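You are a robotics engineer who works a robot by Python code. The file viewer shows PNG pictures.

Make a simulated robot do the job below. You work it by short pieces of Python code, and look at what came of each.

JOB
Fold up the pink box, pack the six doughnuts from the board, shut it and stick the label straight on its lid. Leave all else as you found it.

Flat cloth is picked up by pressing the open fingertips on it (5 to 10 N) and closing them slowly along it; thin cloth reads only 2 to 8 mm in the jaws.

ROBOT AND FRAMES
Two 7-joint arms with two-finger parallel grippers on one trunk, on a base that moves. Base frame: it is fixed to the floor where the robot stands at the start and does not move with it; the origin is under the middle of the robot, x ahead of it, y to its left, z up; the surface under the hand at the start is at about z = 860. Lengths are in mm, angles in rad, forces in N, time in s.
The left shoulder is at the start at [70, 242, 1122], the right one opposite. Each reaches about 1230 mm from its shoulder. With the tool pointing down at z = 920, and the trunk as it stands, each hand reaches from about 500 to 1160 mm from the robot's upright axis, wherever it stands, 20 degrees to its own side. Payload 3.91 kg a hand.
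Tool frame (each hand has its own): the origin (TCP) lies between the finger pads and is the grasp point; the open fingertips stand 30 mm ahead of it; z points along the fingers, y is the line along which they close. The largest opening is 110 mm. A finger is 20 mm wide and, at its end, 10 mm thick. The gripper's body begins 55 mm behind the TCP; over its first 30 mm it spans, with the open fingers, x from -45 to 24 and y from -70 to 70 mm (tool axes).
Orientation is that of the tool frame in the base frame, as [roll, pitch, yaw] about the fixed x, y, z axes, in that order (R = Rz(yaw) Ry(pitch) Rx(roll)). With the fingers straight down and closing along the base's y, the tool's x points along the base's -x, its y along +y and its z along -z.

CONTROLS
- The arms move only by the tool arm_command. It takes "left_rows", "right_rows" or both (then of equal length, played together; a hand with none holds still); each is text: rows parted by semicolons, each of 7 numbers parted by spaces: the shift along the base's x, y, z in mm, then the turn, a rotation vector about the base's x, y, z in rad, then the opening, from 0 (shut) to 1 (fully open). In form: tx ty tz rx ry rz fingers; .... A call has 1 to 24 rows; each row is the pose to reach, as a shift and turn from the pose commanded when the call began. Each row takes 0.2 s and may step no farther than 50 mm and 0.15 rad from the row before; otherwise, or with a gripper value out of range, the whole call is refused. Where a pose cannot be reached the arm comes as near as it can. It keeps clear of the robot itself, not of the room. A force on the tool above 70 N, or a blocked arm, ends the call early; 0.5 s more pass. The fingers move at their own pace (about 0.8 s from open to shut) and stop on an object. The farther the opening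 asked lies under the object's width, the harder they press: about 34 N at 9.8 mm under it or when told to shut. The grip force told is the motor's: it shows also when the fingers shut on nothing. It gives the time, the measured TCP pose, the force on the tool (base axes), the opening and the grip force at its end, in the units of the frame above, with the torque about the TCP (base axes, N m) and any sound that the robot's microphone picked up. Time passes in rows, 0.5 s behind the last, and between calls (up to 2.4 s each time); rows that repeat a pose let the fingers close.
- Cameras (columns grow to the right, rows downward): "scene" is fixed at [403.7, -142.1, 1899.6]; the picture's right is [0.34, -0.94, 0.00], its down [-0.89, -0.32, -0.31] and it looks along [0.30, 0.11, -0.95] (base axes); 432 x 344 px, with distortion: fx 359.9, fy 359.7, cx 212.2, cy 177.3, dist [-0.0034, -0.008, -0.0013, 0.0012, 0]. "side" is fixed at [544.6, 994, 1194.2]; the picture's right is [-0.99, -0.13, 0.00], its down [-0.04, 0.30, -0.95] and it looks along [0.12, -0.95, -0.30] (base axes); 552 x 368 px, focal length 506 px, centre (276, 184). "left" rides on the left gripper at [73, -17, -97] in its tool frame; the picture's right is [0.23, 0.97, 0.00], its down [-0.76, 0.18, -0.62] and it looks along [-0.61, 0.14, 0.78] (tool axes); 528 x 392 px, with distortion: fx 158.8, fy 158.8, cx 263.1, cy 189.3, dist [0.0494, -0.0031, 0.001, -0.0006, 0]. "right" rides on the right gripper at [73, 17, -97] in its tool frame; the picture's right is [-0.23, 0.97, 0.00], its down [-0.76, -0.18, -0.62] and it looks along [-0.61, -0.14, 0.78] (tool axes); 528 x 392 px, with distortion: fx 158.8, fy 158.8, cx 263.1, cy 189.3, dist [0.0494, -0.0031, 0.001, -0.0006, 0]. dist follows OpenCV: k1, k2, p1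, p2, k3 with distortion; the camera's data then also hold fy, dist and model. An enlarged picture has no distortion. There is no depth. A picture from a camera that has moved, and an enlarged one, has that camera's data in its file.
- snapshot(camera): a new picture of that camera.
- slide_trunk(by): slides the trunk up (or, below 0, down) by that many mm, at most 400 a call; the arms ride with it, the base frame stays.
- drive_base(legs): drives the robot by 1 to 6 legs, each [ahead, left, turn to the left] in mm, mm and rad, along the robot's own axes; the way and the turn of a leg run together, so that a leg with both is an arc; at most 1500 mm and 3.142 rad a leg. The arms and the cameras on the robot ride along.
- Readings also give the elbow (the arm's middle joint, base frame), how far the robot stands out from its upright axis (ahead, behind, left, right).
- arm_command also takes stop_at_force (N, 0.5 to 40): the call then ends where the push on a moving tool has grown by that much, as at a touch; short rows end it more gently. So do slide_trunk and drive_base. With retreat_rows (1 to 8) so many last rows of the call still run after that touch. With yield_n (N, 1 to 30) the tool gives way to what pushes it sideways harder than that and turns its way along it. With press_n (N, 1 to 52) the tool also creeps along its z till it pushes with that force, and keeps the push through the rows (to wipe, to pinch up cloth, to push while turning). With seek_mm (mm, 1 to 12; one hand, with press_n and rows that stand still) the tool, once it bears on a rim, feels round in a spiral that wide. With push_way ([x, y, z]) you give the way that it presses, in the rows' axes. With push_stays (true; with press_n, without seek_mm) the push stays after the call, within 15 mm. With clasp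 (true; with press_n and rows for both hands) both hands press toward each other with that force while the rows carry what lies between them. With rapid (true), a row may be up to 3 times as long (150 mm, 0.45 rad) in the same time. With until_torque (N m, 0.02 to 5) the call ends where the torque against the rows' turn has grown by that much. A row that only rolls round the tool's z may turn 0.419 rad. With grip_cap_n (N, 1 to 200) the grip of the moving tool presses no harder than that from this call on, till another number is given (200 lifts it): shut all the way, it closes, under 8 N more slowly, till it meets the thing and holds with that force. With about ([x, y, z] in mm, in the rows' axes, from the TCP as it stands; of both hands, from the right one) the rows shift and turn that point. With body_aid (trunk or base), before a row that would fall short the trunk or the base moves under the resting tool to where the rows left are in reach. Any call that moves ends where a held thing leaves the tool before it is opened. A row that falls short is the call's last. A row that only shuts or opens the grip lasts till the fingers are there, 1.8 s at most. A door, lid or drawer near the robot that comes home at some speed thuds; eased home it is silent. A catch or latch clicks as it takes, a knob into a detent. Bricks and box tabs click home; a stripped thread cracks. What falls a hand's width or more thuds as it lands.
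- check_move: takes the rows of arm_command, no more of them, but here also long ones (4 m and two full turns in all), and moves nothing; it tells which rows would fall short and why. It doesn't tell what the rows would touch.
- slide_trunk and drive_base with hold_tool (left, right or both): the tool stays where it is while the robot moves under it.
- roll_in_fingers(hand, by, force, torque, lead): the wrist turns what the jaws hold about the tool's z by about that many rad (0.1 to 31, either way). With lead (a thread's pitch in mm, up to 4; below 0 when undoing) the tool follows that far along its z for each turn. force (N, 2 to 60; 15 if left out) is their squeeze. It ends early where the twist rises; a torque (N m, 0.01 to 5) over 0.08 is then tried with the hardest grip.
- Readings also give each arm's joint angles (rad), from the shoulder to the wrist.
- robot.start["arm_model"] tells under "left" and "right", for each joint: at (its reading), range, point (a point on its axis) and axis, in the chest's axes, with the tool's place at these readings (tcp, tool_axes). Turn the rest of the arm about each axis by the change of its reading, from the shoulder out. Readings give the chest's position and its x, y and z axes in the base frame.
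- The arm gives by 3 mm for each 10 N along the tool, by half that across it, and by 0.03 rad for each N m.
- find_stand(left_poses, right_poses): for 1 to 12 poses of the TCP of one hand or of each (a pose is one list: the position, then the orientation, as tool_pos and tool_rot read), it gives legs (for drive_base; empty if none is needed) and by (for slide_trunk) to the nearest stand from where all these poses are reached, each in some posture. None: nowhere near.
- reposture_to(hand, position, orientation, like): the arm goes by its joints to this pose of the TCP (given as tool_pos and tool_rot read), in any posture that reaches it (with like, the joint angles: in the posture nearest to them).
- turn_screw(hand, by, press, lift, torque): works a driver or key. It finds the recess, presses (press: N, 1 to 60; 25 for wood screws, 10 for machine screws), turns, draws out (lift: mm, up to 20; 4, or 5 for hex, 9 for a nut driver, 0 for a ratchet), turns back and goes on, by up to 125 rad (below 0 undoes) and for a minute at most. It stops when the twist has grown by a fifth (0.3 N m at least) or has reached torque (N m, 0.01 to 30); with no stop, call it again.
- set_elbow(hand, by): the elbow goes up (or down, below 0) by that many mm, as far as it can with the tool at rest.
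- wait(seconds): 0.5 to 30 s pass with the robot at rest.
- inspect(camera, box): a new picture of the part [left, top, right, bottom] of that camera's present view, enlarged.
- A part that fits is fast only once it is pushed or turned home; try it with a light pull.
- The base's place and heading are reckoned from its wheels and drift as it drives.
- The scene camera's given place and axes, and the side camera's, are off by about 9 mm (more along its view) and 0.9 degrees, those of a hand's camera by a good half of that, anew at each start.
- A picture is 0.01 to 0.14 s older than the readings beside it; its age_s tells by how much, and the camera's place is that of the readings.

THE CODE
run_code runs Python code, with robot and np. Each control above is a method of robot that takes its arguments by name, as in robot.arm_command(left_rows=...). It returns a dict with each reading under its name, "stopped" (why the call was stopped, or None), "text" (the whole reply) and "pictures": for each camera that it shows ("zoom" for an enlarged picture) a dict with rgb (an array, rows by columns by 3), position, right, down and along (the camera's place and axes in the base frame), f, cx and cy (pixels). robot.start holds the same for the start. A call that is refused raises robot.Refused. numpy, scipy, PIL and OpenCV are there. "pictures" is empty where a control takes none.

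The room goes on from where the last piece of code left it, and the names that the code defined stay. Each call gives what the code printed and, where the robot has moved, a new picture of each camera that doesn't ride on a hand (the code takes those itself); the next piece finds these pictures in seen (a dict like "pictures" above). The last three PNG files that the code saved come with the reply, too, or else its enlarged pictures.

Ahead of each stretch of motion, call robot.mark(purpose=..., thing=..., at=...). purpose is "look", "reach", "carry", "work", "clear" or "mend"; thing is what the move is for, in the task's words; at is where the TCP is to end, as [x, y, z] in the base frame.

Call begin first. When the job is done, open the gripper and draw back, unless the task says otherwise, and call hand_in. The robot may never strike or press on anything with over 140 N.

Request:
begin()

```text
The code runs in /workdir/runs/start0.
clock: 0.0
left_tool_pos: [558.4, 543.8, 1002.9]
left_tool_rot: [-3.141, -0.001, -3.141]
left_force: [-0.5, -0.2, -0.3]
left_ft_torque: [-0.01, 0.0, -0.03]
left_finger_gap: 109.6
left_gripper_force: 0.0
left_joint angles: [0.37, 1.461, -0.145, 2.128, 1.599, -1.815, 0.586]
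left_elbow: [127.9, 779.9, 1075.6]
right_tool_pos: [667.0, -142.6, 1086.0]
right_tool_rot: [-3.14, -0.002, -3.141]
right_force: [0.3, 0.5, -0.3]
right_ft_torque: [0.0, 0.03, 0.0]
right_finger_gap: 110.1
right_gripper_force: 0.1
right_joint angles: [1.515, 0.749, -1.18, 2.021, -1.456, 1.902, -1.859]
right_elbow: [489.1, -588.6, 1114.7]
trunk travel left (down, up): [-567.0, 373.0]
robot x, y, heading: [-0.4, -2.2, -0.004]
stands out: [723.0, 270.0, 870.0, 674.0]
chest position: [8.7, 2.9, 1121.1]
chest axes: [[1.0, 0.0, -0.0075], [0.0, 1.0, -0.0023], [0.0075, 0.0023, 1.0]]
at 0 s; pictures: scene, side
```

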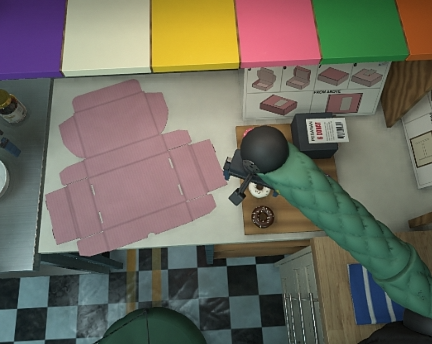

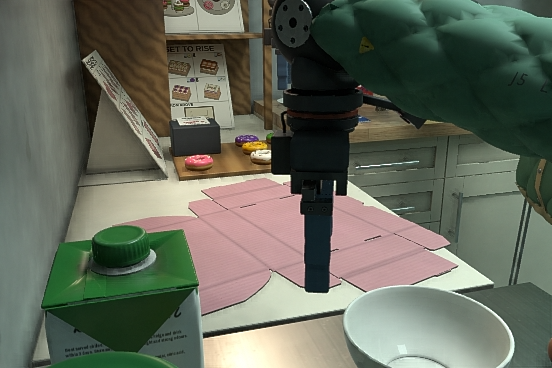

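```python
print(robot.start.keys())
print(robot.start['text'])
from PIL import Image
import cv2, os
def save(p,name):
    Image.fromarray(p['rgb']).save(name)
r=robot.inspect(camera='scene',box=[235,50,395,130])
print(r.keys()); print({k:v for k,v in r['pictures']['zoom'].items() if k!='rgb'}, r['pictures']['zoom']['rgb'].shape)
save(r['pictures']['zoom'],'a.png')
r=robot.inspect(camera='scene',box=[35,70,245,265])
save(r['pictures']['zoom'],'b.png')
r=robot.inspect(camera='scene',box=[220,105,360,245])
save(r['pictures']['zoom'],'c.png')
print(robot.start['arm_model'])
```

```text
dict_keys(['stopped', 'text', 'clock', 'left_tool_pos', 'left_tool_rot', 'left_force', 'left_ft_torque', 'left_finger_gap', 'left_gripper_force', 'left_joint angles', 'left_elbow', 'right_tool_pos', 'right_tool_rot', 'right_force', 'right_ft_torque', 'right_finger_gap', 'right_gripper_force', 'right_joint angles', 'right_elbow', 'trunk travel left (down, up)', 'robot x, y, heading', 'stands out', 'chest position', 'chest axes', 'pictures', 'arm_model'])
clock: 0.0
left_tool_pos: [558.4, 543.8, 1002.9]
left_tool_rot: [-3.141, -0.001, -3.141]
left_force: [-0.5, -0.2, -0.3]
left_ft_torque: [-0.01, 0.0, -0.03]
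left_finger_gap: 109.6
left_gripper_force: 0.0
left_joint angles: [0.37, 1.461, -0.145, 2.128, 1.599, -1.815, 0.586]
left_elbow: [127.9, 779.9, 1075.6]
right_tool_pos: [667.0, -142.6, 1086.0]
right_tool_rot: [-3.14, -0.002, -3.141]
right_force: [0.3, 0.5, -0.3]
right_ft_torque: [0.0, 0.03, 0.0]
right_finger_gap: 110.1
right_gripper_force: 0.1
right_joint angles: [1.515, 0.749, -1.18, 2.021, -1.456, 1.902, -1.859]
right_elbow: [489.1, -588.6, 1114.7]
trunk travel left (down, up): [-567.0, 373.0]
robot x, y, heading: [-0.4, -2.2, -0.004]
stands out: [723.0, 270.0, 870.0, 674.0]
chest position: [8.7, 2.9, 1121.1]
chest axes: [[1.0, 0.0, -0.0075], [0.0, 1.0, -0.0023], [0.0075, 0.0023, 1.0]]
dict_keys(['stopped', 'text', '2.70 times; it has an f, cx and cy of its own', 'pictures'])
{'position': array([ 403.7, -142.1, 1899.6]), 'right': array([ 0.3407, -0.9402,  0.    ]), 'down': array([-0.8924, -0.3234, -0.3147]), 'along': array([ 0.2959,  0.1072, -0.9492]), 'f': 972.2, 'cx': -61.6, 'cy': 407.0, 'age_s': 0.05} (343, 432, 3)
{'left': {'at': [0.37088, 1.46084, -0.14416, 2.12703, 1.59942, -1.81532, 0.58695], 'range': [[-1.15192, 2.96706], [-0.40143, 2.56563], [-2.56563, 2.56563], [0.03491, 2.51327], [-2.86234, 2.86234], [-2.00713, 2.00713], [-3.00197, 3.00197]], 'point': [[61.5, 153.3, 1.6], [61.5, 239.9, 1.8], [68.1, 401.2, -14.4], [119.5, 777.0, -43.5], [268.4, 721.9, -2.1], [541.4, 539.0, 82.9], [542.2, 539.3, 27.9]], 'axis': [[0.0, -1.0, -0.0023], [0.9293, -0.0008, 0.3694], [-0.0405, -0.9942, 0.0997], [0.2298, -0.1064, -0.9674], [-0.8044, 0.5387, -0.2503], [-0.5542, -0.8323, -0.0105], [-0.0129, -0.004, 0.9999]], 'slides': [False, False, False, False, False, False, False], 'tcp': [543.9, 539.8, -107.1], 'tool_axes': [[-0.9999, 0.0006, -0.0129], [0.0005, 1.0, 0.004], [0.0129,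 0.004, -0.9999]]}, 'right': {'at': [1.51582, 0.7491, -1.18002, 2.02092, -1.45595, 1.90311, -1.8586], 'range': [[-1.15192, 2.96706], [-0.40143, 2.56563], [-2.56563, 2.56563], [0.03491, 2.51327], [-2.86234, 2.86234], [-2.00713, 2.00713], [-3.00197, 3.00197]], 'point': [[61.5, -158.5, 0.8], [61.5, -245.1, 0.6], [180.2, -355.6, -5.3], [481.2, -588.2, -5.9], [558.3, -455.4, 51.7], [648.0, -148.1, 164.7], [648.7, -148.0, 109.7]], 'axis': [[0.0, -1.0, -0.0023], [-0.0475, 0.0023, -0.9989], [0.7315, -0.6808, -0.0363], [-0.2152, -0.2811, 0.9352], [0.2642, 0.9052, 0.3329], [-0.9586, 0.2844, -0.0125], [0.0141, 0.0033, -0.9999]], 'slides': [False, False, False, False, False, False, False], 'tcp': [650.6, -147.5, -25.3], 'tool_axes': [[-0.9999, 0.0007, -0.0141], [0.0006, 1.0, 0.0033], [0.0141, 0.0033, -0.9999]]}}
at 0 s; pictures: a.png, b.png, c.png
```

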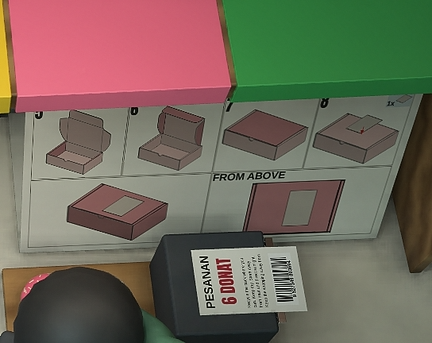

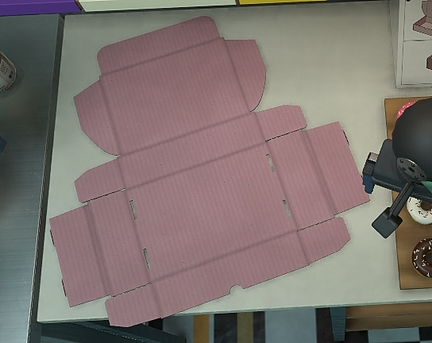

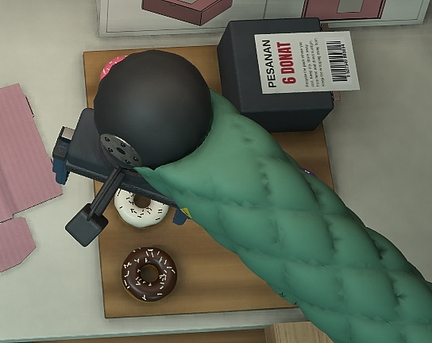

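```python
L=robot.snapshot(camera='left')['pictures']['left']; save(L,'a.png')
R=robot.snapshot(camera='right')['pictures']['right']; save(R,'b.png')
print({k:v for k,v in R.items() if k!='rgb'})
r=robot.inspect(camera='side',box=[70,40,290,190])
save(r['pictures']['zoom'],'c.png')
```

```text
{'position': array([ 593.6, -125.9, 1185.9]), 'right': array([ 2.286e-01,  9.735e-01, -7.000e-04]), 'down': array([ 0.7618, -0.1785,  0.6228]), 'along': array([ 0.6061, -0.1429, -0.7824]), 'f': 158.8, 'cx': 263.1, 'cy': 189.3, 'fy': 158.8, 'dist': array([ 0.0494, -0.0031,  0.001 , -0.0006,  0.    ]), 'model': 'radial', 'age_s': 0.038}
at 0 s; pictures: a.png, b.png, c.png
```

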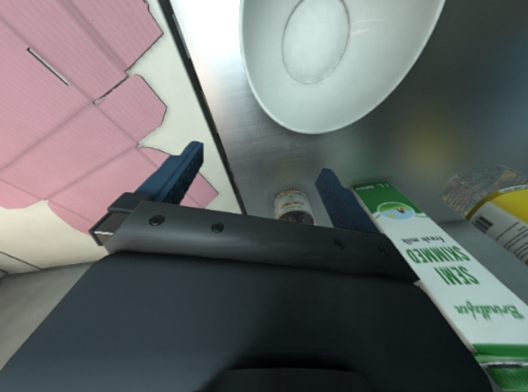

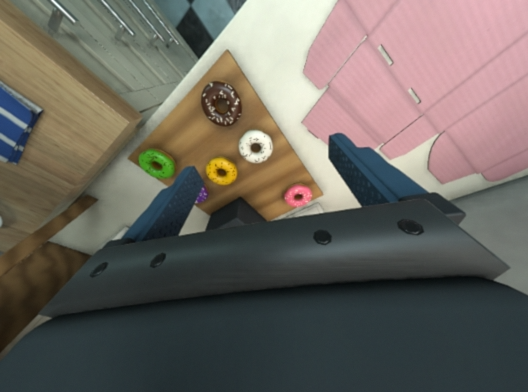

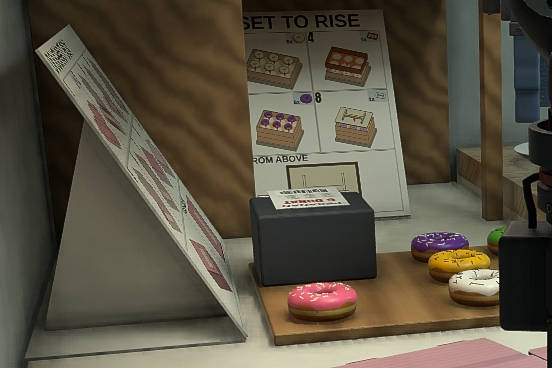

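```python
def zoom(cam,box,name=None,scale=1):
    p=robot.inspect(camera=cam,box=box)['pictures']['zoom']
    if name:
        im=p['rgb']
        if scale!=1: im=cv2.resize(im,None,fx=scale,fy=scale,interpolation=cv2.INTER_CUBIC)
        Image.fromarray(im).save(name)
    return p
p=zoom('scene',[240,58,316,118],'a.png',2)
p=zoom('scene',[312,58,388,118],'b.png',2)
p=zoom('side',[78,45,178,185],'c.png',2)
```

```text
at 0 s; pictures: a.png, b.png, c.png
```

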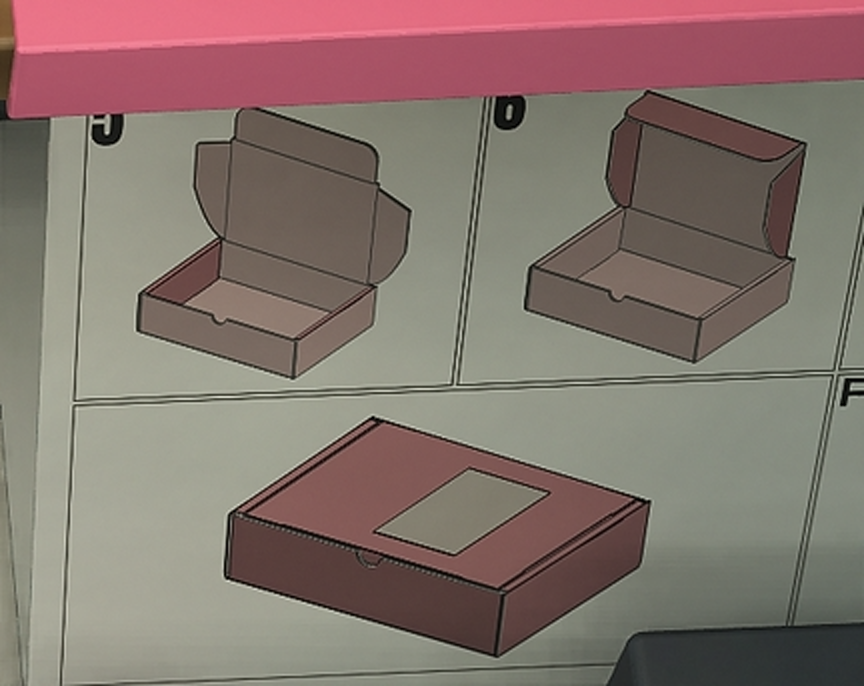

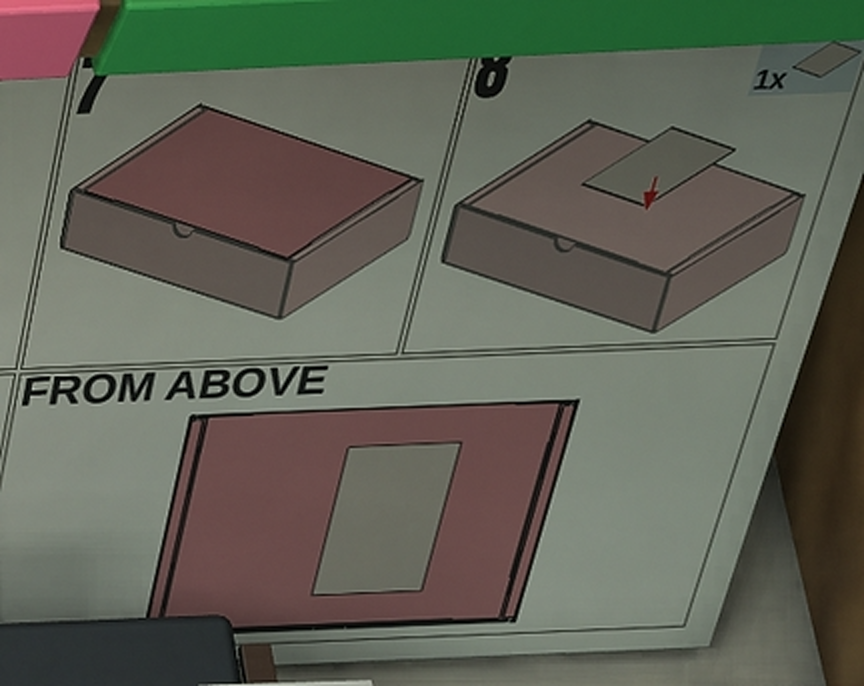

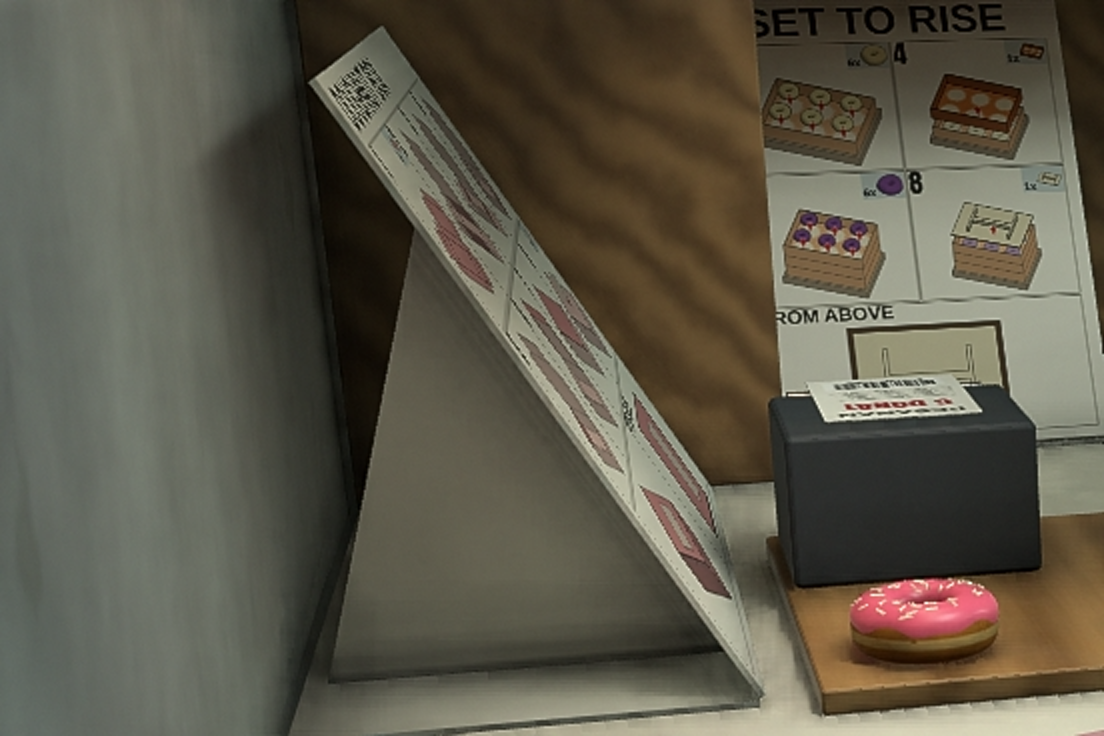

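```python
def proj(p,P):
    P=np.atleast_2d(np.array(P,float))-p['position']
    x=P@p['right']; y=P@p['down']; z=P@p['along']
    x=x/z; y=y/z
    d=p.get('dist')
    if d is not None:
        k1,k2,p1,p2,k3=d
        r2=x*x+y*y; k=1+k1*r2+k2*r2**2+k3*r2**3
        x,y=x*k+2*p1*x*y+p2*(r2+2*x*x), y*k+p1*(r2+2*y*y)+2*p2*x*y
    out=np.stack([p['f']*x+p['cx'], p.get('fy',p['f'])*y+p['cy']],-1)
    out[z<=0]=-1e4
    return out
def ray(p,uv):
    u,v=uv
    x=(u-p['cx'])/p['f']; y=(v-p['cy'])/p.get('fy',p['f'])
    d=p.get('dist')
    if d is not None:
        K=np.array([[p['f'],0,p['cx']],[0,p.get('fy',p['f']),p['cy']],[0,0,1.]])
        x,y=cv2.undistortPointsIter(np.array([[[u,v]]],float),K,np.array(d,float),None,None,(cv2.TERM_CRITERIA_COUNT|cv2.TERM_CRITERIA_EPS,100,1e-9))[0,0]
    r=x*p['right']+y*p['down']+p['along']
    return r/np.linalg.norm(r)
def onz(p,uv,z):
    r=ray(p,uv); t=(z-p['position'][2])/r[2]
    return p['position']+t*r
def tri(*obs):
    A=np.zeros((3,3));b=np.zeros(3)
    for p,uv in obs:
        r=ray(p,uv); M=np.eye(3)-np.outer(r,r); A+=M; b+=M@p['position']
    X=np.linalg.solve(A,b)
    return X,[float(np.linalg.norm(np.cross(X-p['position'],ray(p,uv)))) for p,uv in obs]
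def ortho(ps,x0,x1,y0,y1,z,s=1.0):
    # image: up=+x, right=-y
    W=int((y1-y0)*s);H=int((x1-x0)*s)
    uu,vv=np.meshgrid(np.arange(W),np.arange(H))
    P=np.stack([x1-vv/s,y1-uu/s,np.full(uu.shape,z)],-1).reshape(-1,3)
    out=np.zeros((H,W,3),np.uint8)
    for p in ps:
        q=proj(p,P).reshape(H,W,2).astype(np.float32)
        im=cv2.remap(p['rgb'],q[...,0],q[...,1],cv2.INTER_CUBIC)
        h,w=p['rgb'].shape[:2]
        m=(q[...,0]>1)&(q[...,0]<w-2)&(q[...,1]>1)&(q[...,1]<h-2)
        out[m]=im[m]
    return out
tiles=[]
for v in range(60,270,52):
    for u in range(30,420,66):
        tiles.append(robot.inspect(camera='scene',box=[u,v,min(u+72,432),v+57])['pictures']['zoom'])
S0=robot.start['pictures']['scene']; SD0=robot.start['pictures']['side']
o=ortho([S0]+tiles,350,1200,-450,550,862,1.2)
Image.fromarray(o).save('a.png'); print(o.shape)
```

```text
(1020, 1200, 3)
at 0 s; pictures: a.png
```

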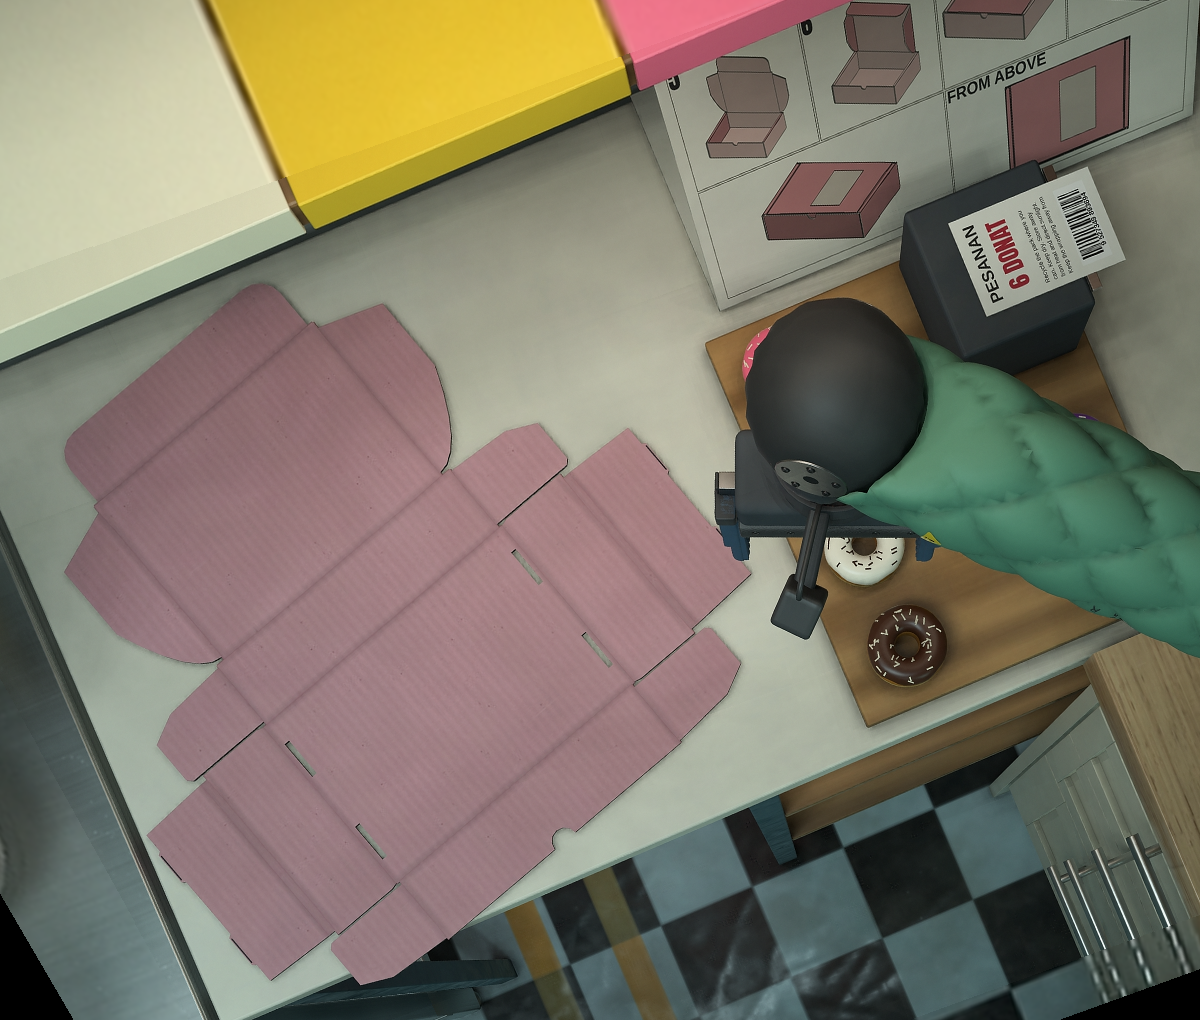

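```python
def ortho2(ps,O,th,u0,u1,v0,v1,z,s=1.0):
    # box frame: u to the right (as seen from front), v toward back(lid). th= heading of v
    ev=np.array([np.cos(th),np.sin(th),0]); eu=np.array([np.sin(th),-np.cos(th),0])
    W=int((u1-u0)*s);H=int((v1-v0)*s)
    uu,vv=np.meshgrid(np.arange(W),np.arange(H))
    P=np.array([O[0],O[1],z])+ (u0+uu/s)[...,None]*eu+(v1-vv/s)[...,None]*ev
    P=P.reshape(-1,3)
    out=np.zeros((H,W,3),np.uint8)
    for p in ps:
        q=proj(p,P).reshape(H,W,2).astype(np.float32)
        im=cv2.remap(p['rgb'],q[...,0],q[...,1],cv2.INTER_CUBIC)
        h,w=p['rgb'].shape[:2]
        m=(q[...,0]>1)&(q[...,0]<w-2)&(q[...,1]>1)&(q[...,1]<h-2)
        out[m]=im[m]
    return out
def px2w(u,v): return np.array([1200-v/1.2,550-u/1.2])
c=[px2w(*a) for a in [(264,723),(499,523),(634,684),(399,884)]]
print(c); O=np.mean(c,0); print(O)
d=(c[0]-c[3]+c[1]-c[2]); th=np.arctan2(d[1],d[0]); print(np.degrees(th), np.linalg.norm(d)/2, np.linalg.norm(c[1]-c[0]))
def grid(o,u0,u1,v0,v1,s,step=50):
    o=o.copy()
    for u in range(int(np.ceil(u0/step))*step,int(u1),step):
        x=int(round((u-u0)*s)); cv2.line(o,(x,0),(x,12),(255,255,0),1); cv2.putText(o,str(u),(x+2,22),cv2.FONT_HERSHEY_SIMPLEX,0.4,(255,255,0),1)
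        for v in range(int(np.ceil(v0/step))*step,int(v1),step):
            y=int(round((v1-v)*s)); cv2.drawMarker(o,(x,y),(0,0,255),cv2.MARKER_CROSS,5,1)
    for v in range(int(np.ceil(v0/step))*step,int(v1),step):
        y=int(round((v1-v)*s)); cv2.line(o,(0,y),(12,y),(255,255,0),1); cv2.putText(o,str(v),(14,y+4),cv2.FONT_HERSHEY_SIMPLEX,0.4,(255,255,0),1)
    return o
o=ortho2([S0]+tiles,O,th,-300,300,-180,420,862,2)
Image.fromarray(grid(o,-300,300,-180,420,2)).save('a.png')
st=[]
for v in range(160,330,55):
    for u in range(110,480,85):
        st.append(robot.inspect(camera='side',box=[u,v,u+92,v+61])['pictures']['zoom'])
o=ortho2([SD0]+st,O,th,-300,300,-180,420,862,2)
Image.fromarray(grid(o,-300,300,-180,420,2)).save('b.png')
o=ortho2([L,R],O,th,-300,300,-180,420,862,2)
Image.fromarray(grid(o,-300,300,-180,420,2)).save('c.png')
```

```text
[array([597.5, 330. ]), array([764.16666667, 134.16666667]), array([630.        ,  21.66666667]), array([463.33333333, 217.5       ])]
[613.75       175.83333333]
39.980146357980445 175.09124605314923 257.15456873682456
Traceback (most recent call last):
  File "code5", line 34, in <module>
    st.append(robot.inspect(camera='side',box=[u,v,u+92,v+61])['pictures']['zoom'])
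              ~~~~~~~~~~~~~^^^^^^^^^^^^^^^^^^^^^^^^^^^^^^^^^^^
Refused: 386 is not a number from 0 to 368
at 0 s; pictures: a.png
```

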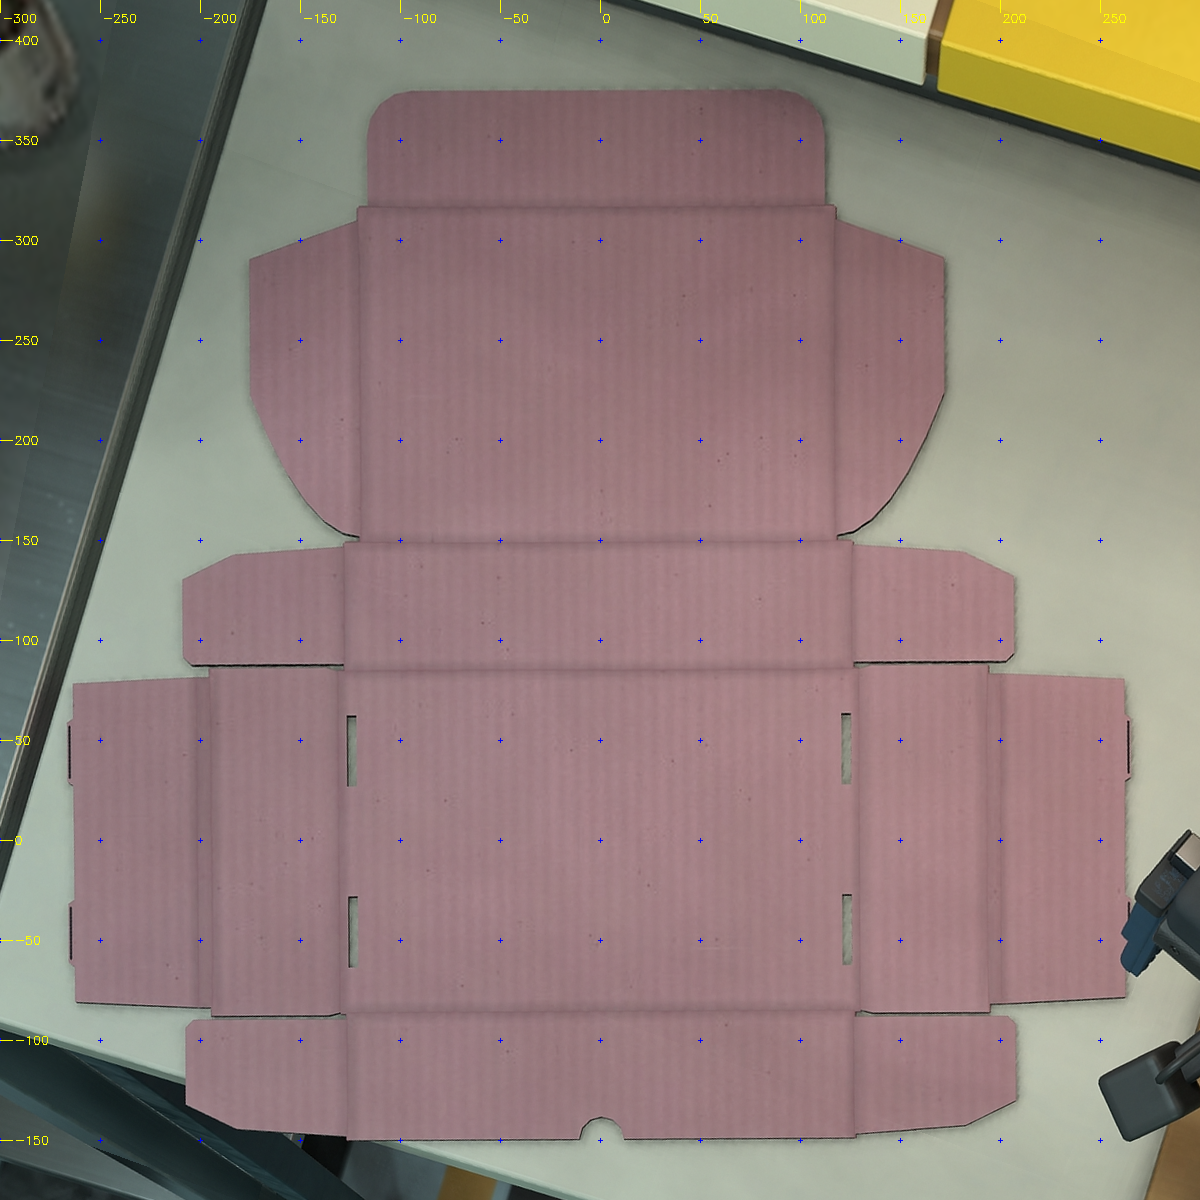

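```python
st=[]
for v in range(160,307,48):
    for u in range(110,460,85):
        st.append(robot.inspect(camera='side',box=[u,v,u+92,v+61])['pictures']['zoom'])
o=ortho2([SD0]+st,O,th,-300,300,-180,420,862,1.6)
Image.fromarray(grid(o,-300,300,-180,420,1.6)).save('a.png')
o=ortho2([L],O,th,-300,300,-180,420,862,1.6)
Image.fromarray(grid(o,-300,300,-180,420,1.6)).save('b.png')
o=ortho2([R],O,th,-300,300,-180,420,862,1.6)
Image.fromarray(grid(o,-300,300,-180,420,1.6)).save('c.png')
```

```text
at 0 s; pictures: a.png, b.png, c.png
```

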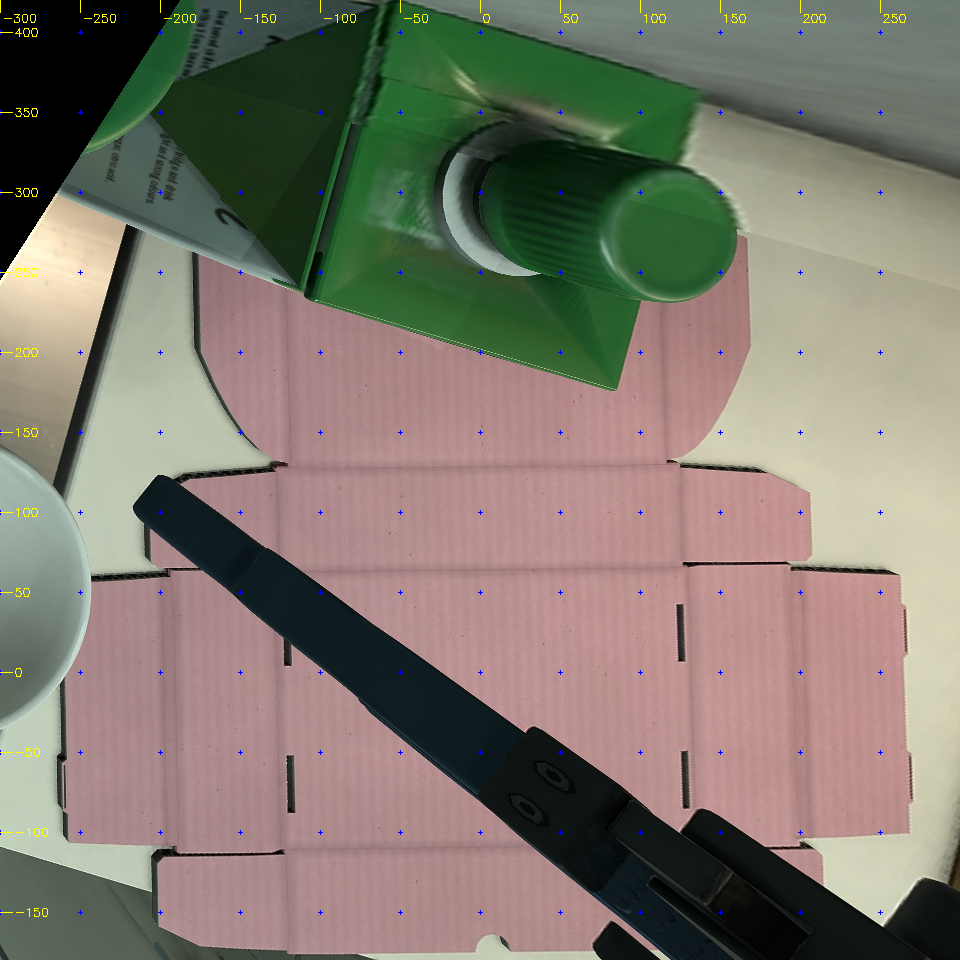

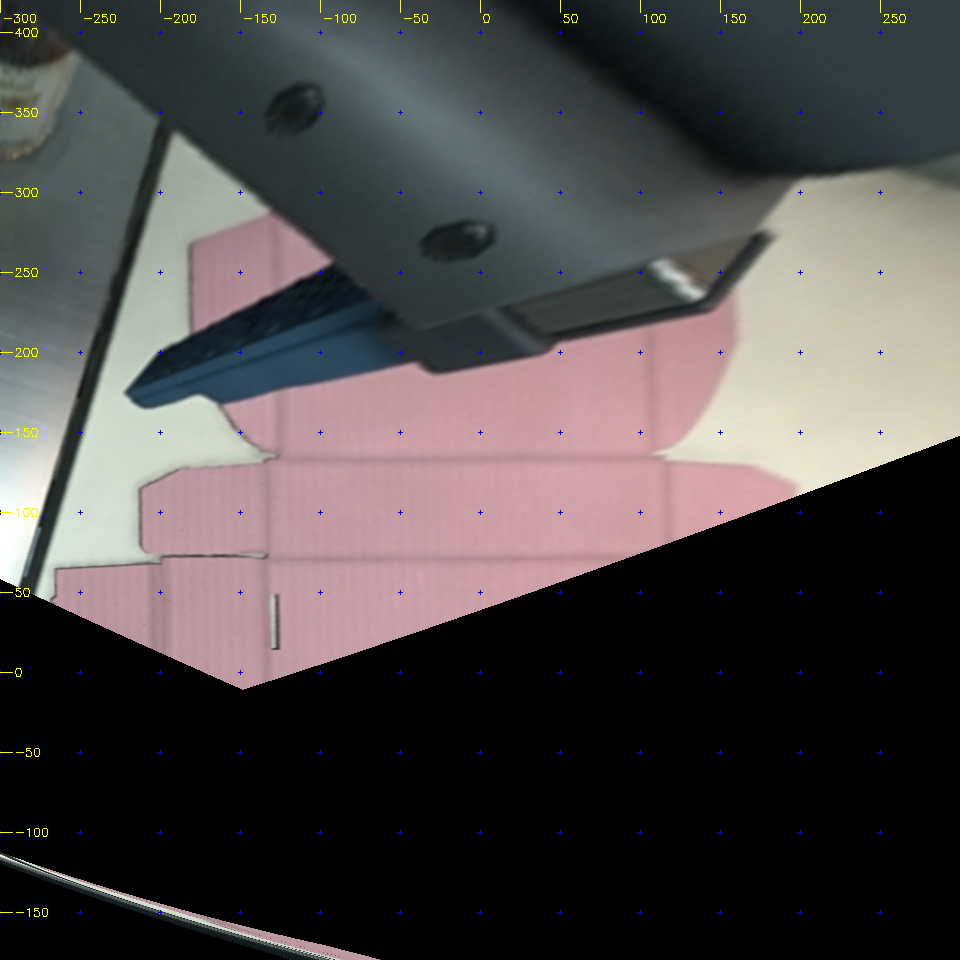

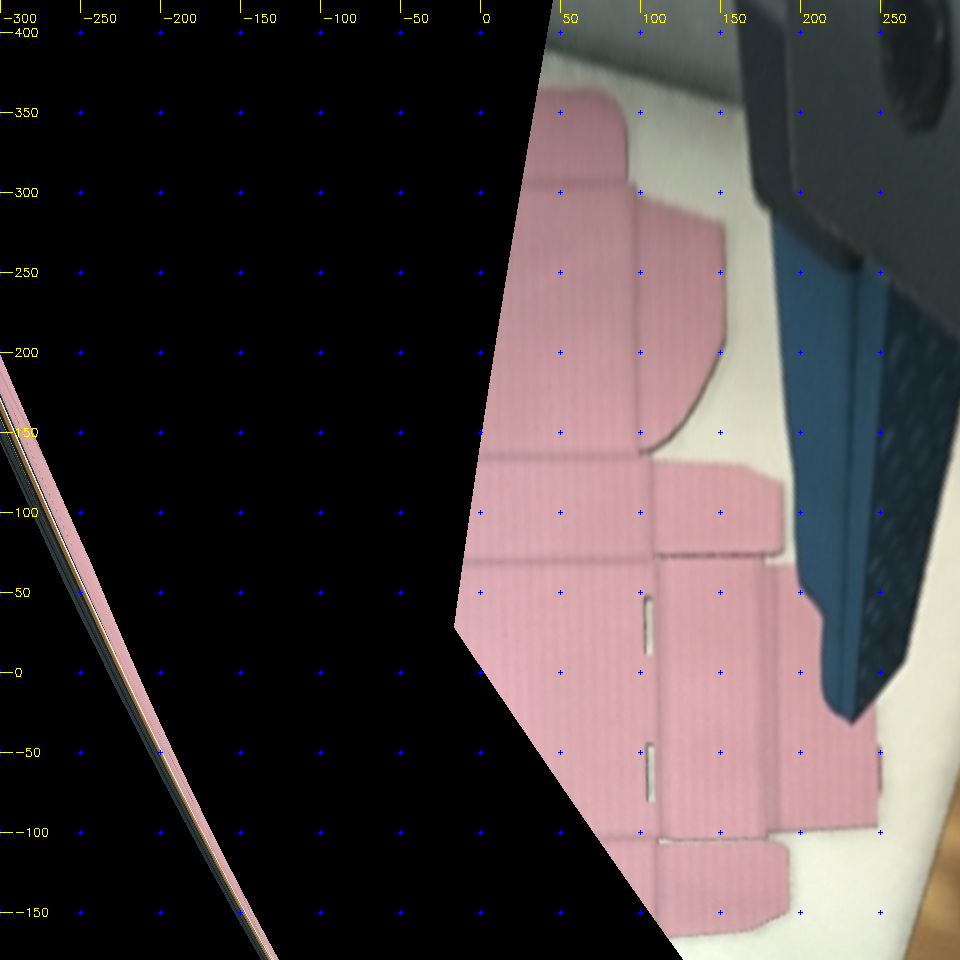

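```python
p=zoom('side',[330,245,470,338],'a.png',2)
p=zoom('side',[195,255,335,348],'b.png',2)
p=zoom('side',[240,90,440,300],'c.png',2)
```

```text
at 0 s; pictures: a.png, b.png, c.png
```

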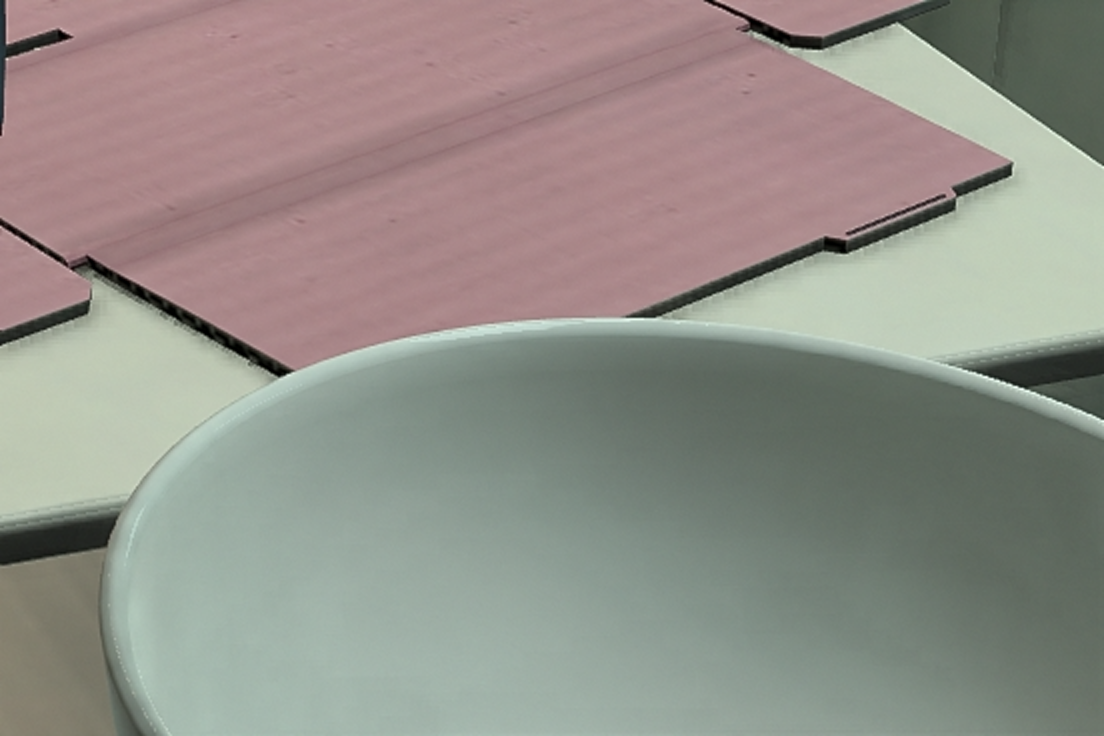

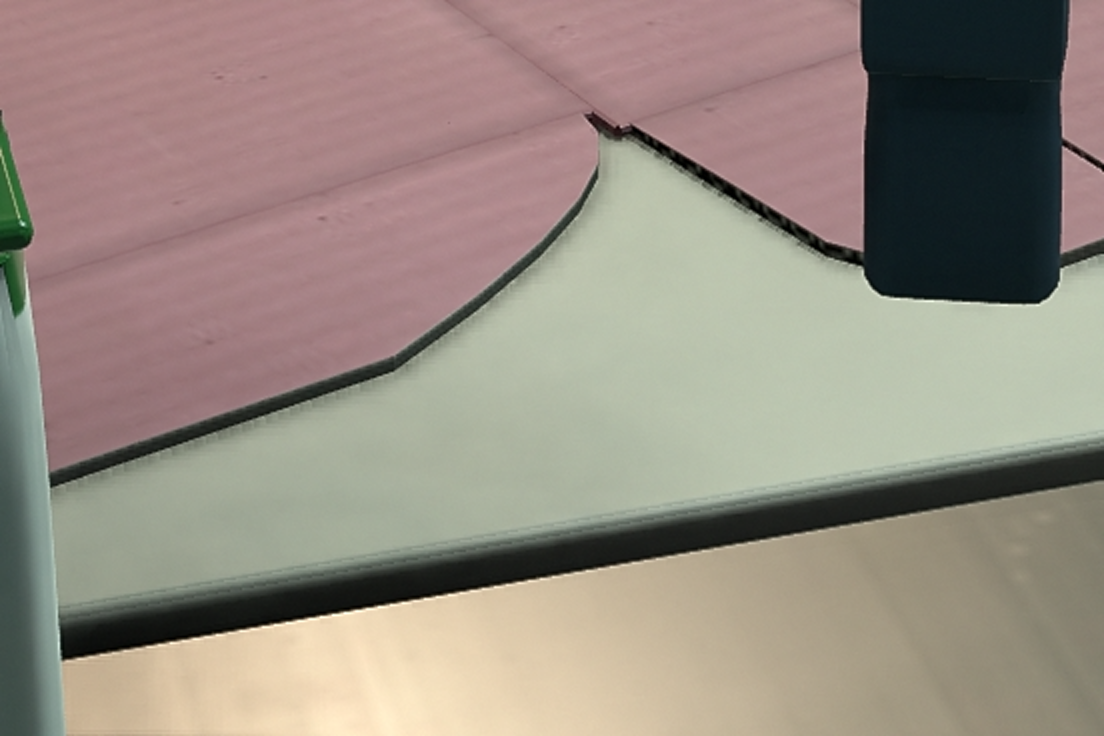

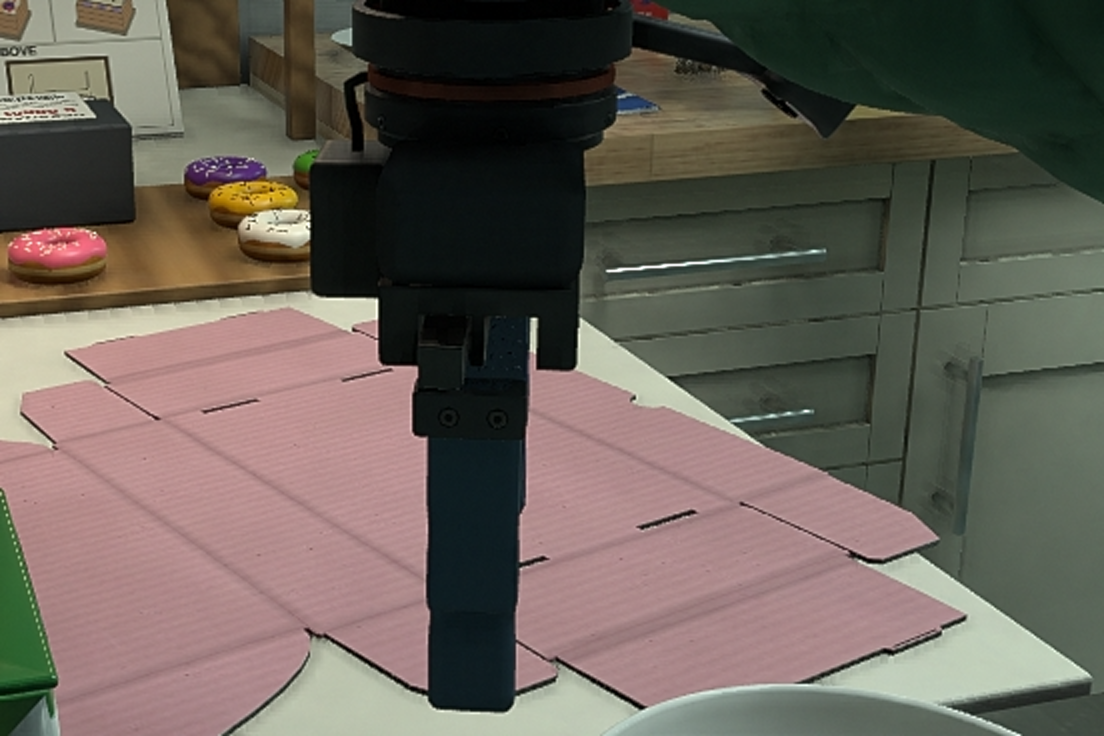

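```python
from scipy.spatial.transform import Rotation as Rot
def RPY(r): return Rot.from_euler('xyz',r).as_matrix()
ST=robot.start
def tool(rd,h): return np.array(rd[h+'_tool_pos'],float),RPY(rd[h+'_tool_rot'])
def tips(rd,h):
    p,Rm=tool(rd,h); g=rd[h+'_finger_gap']/2
    pts=[[x,s*(g+t),30] for s in(1,-1) for x in(10,-10) for t in(0,10)]
    return np.array([p+Rm@np.array(q) for q in pts])
def draw(p,pts,scale=2,col=(255,0,0)):
    im=cv2.resize(p['rgb'],None,fx=scale,fy=scale,interpolation=cv2.INTER_CUBIC)
    for q in proj(p,pts):
        if abs(q).max()<5000: cv2.drawMarker(im,(int(round((q[0]+.5)*scale-.5)),int(round((q[1]+.5)*scale-.5))),col,cv2.MARKER_CROSS,9,1)
    return im
zl=zoom('left',[130,110,390,250]); zr=zoom('right',[130,110,390,250])
print({k:v for k,v in zl.items() if k!='rgb'},zl['rgb'].shape)
Image.fromarray(draw(zl,tips(ST,'left'))).save('a.png')
Image.fromarray(draw(zr,tips(ST,'right'))).save('b.png')
zs=zoom('scene',[210,140,300,212]); zd=zoom('side',[270,230,370,300])
a=draw(zs,tips(ST,'right')); b=draw(zd,tips(ST,'left'))
print(a.shape,b.shape)
H=max(a.shape[0],b.shape[0]); 
def hcat(*ims):
    H=max(i.shape[0] for i in ims)
    return np.hstack([np.pad(i,((0,H-i.shape[0]),(0,0),(0,0))) for i in ims])
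def vcat(*ims):
    W=max(i.shape[1] for i in ims)
    return np.vstack([np.pad(i,((0,0),(0,W-i.shape[1]),(0,0))) for i in ims])
Image.fromarray(vcat(a,b)).save('c.png')
```

```text
{'position': array([ 487.7,  527.5, 1101. ]), 'right': array([-0.2265,  0.974 , -0.0012]), 'down': array([0.7621, 0.1779, 0.6225]), 'along': array([ 0.6065,  0.1401, -0.7826]), 'f': 332.1, 'cx': 269.5, 'cy': 215.4, 'age_s': 0.029} (393, 528, 3)
(686, 864, 3) (736, 1104, 3)
at 0 s; pictures: a.png, b.png, c.png
```

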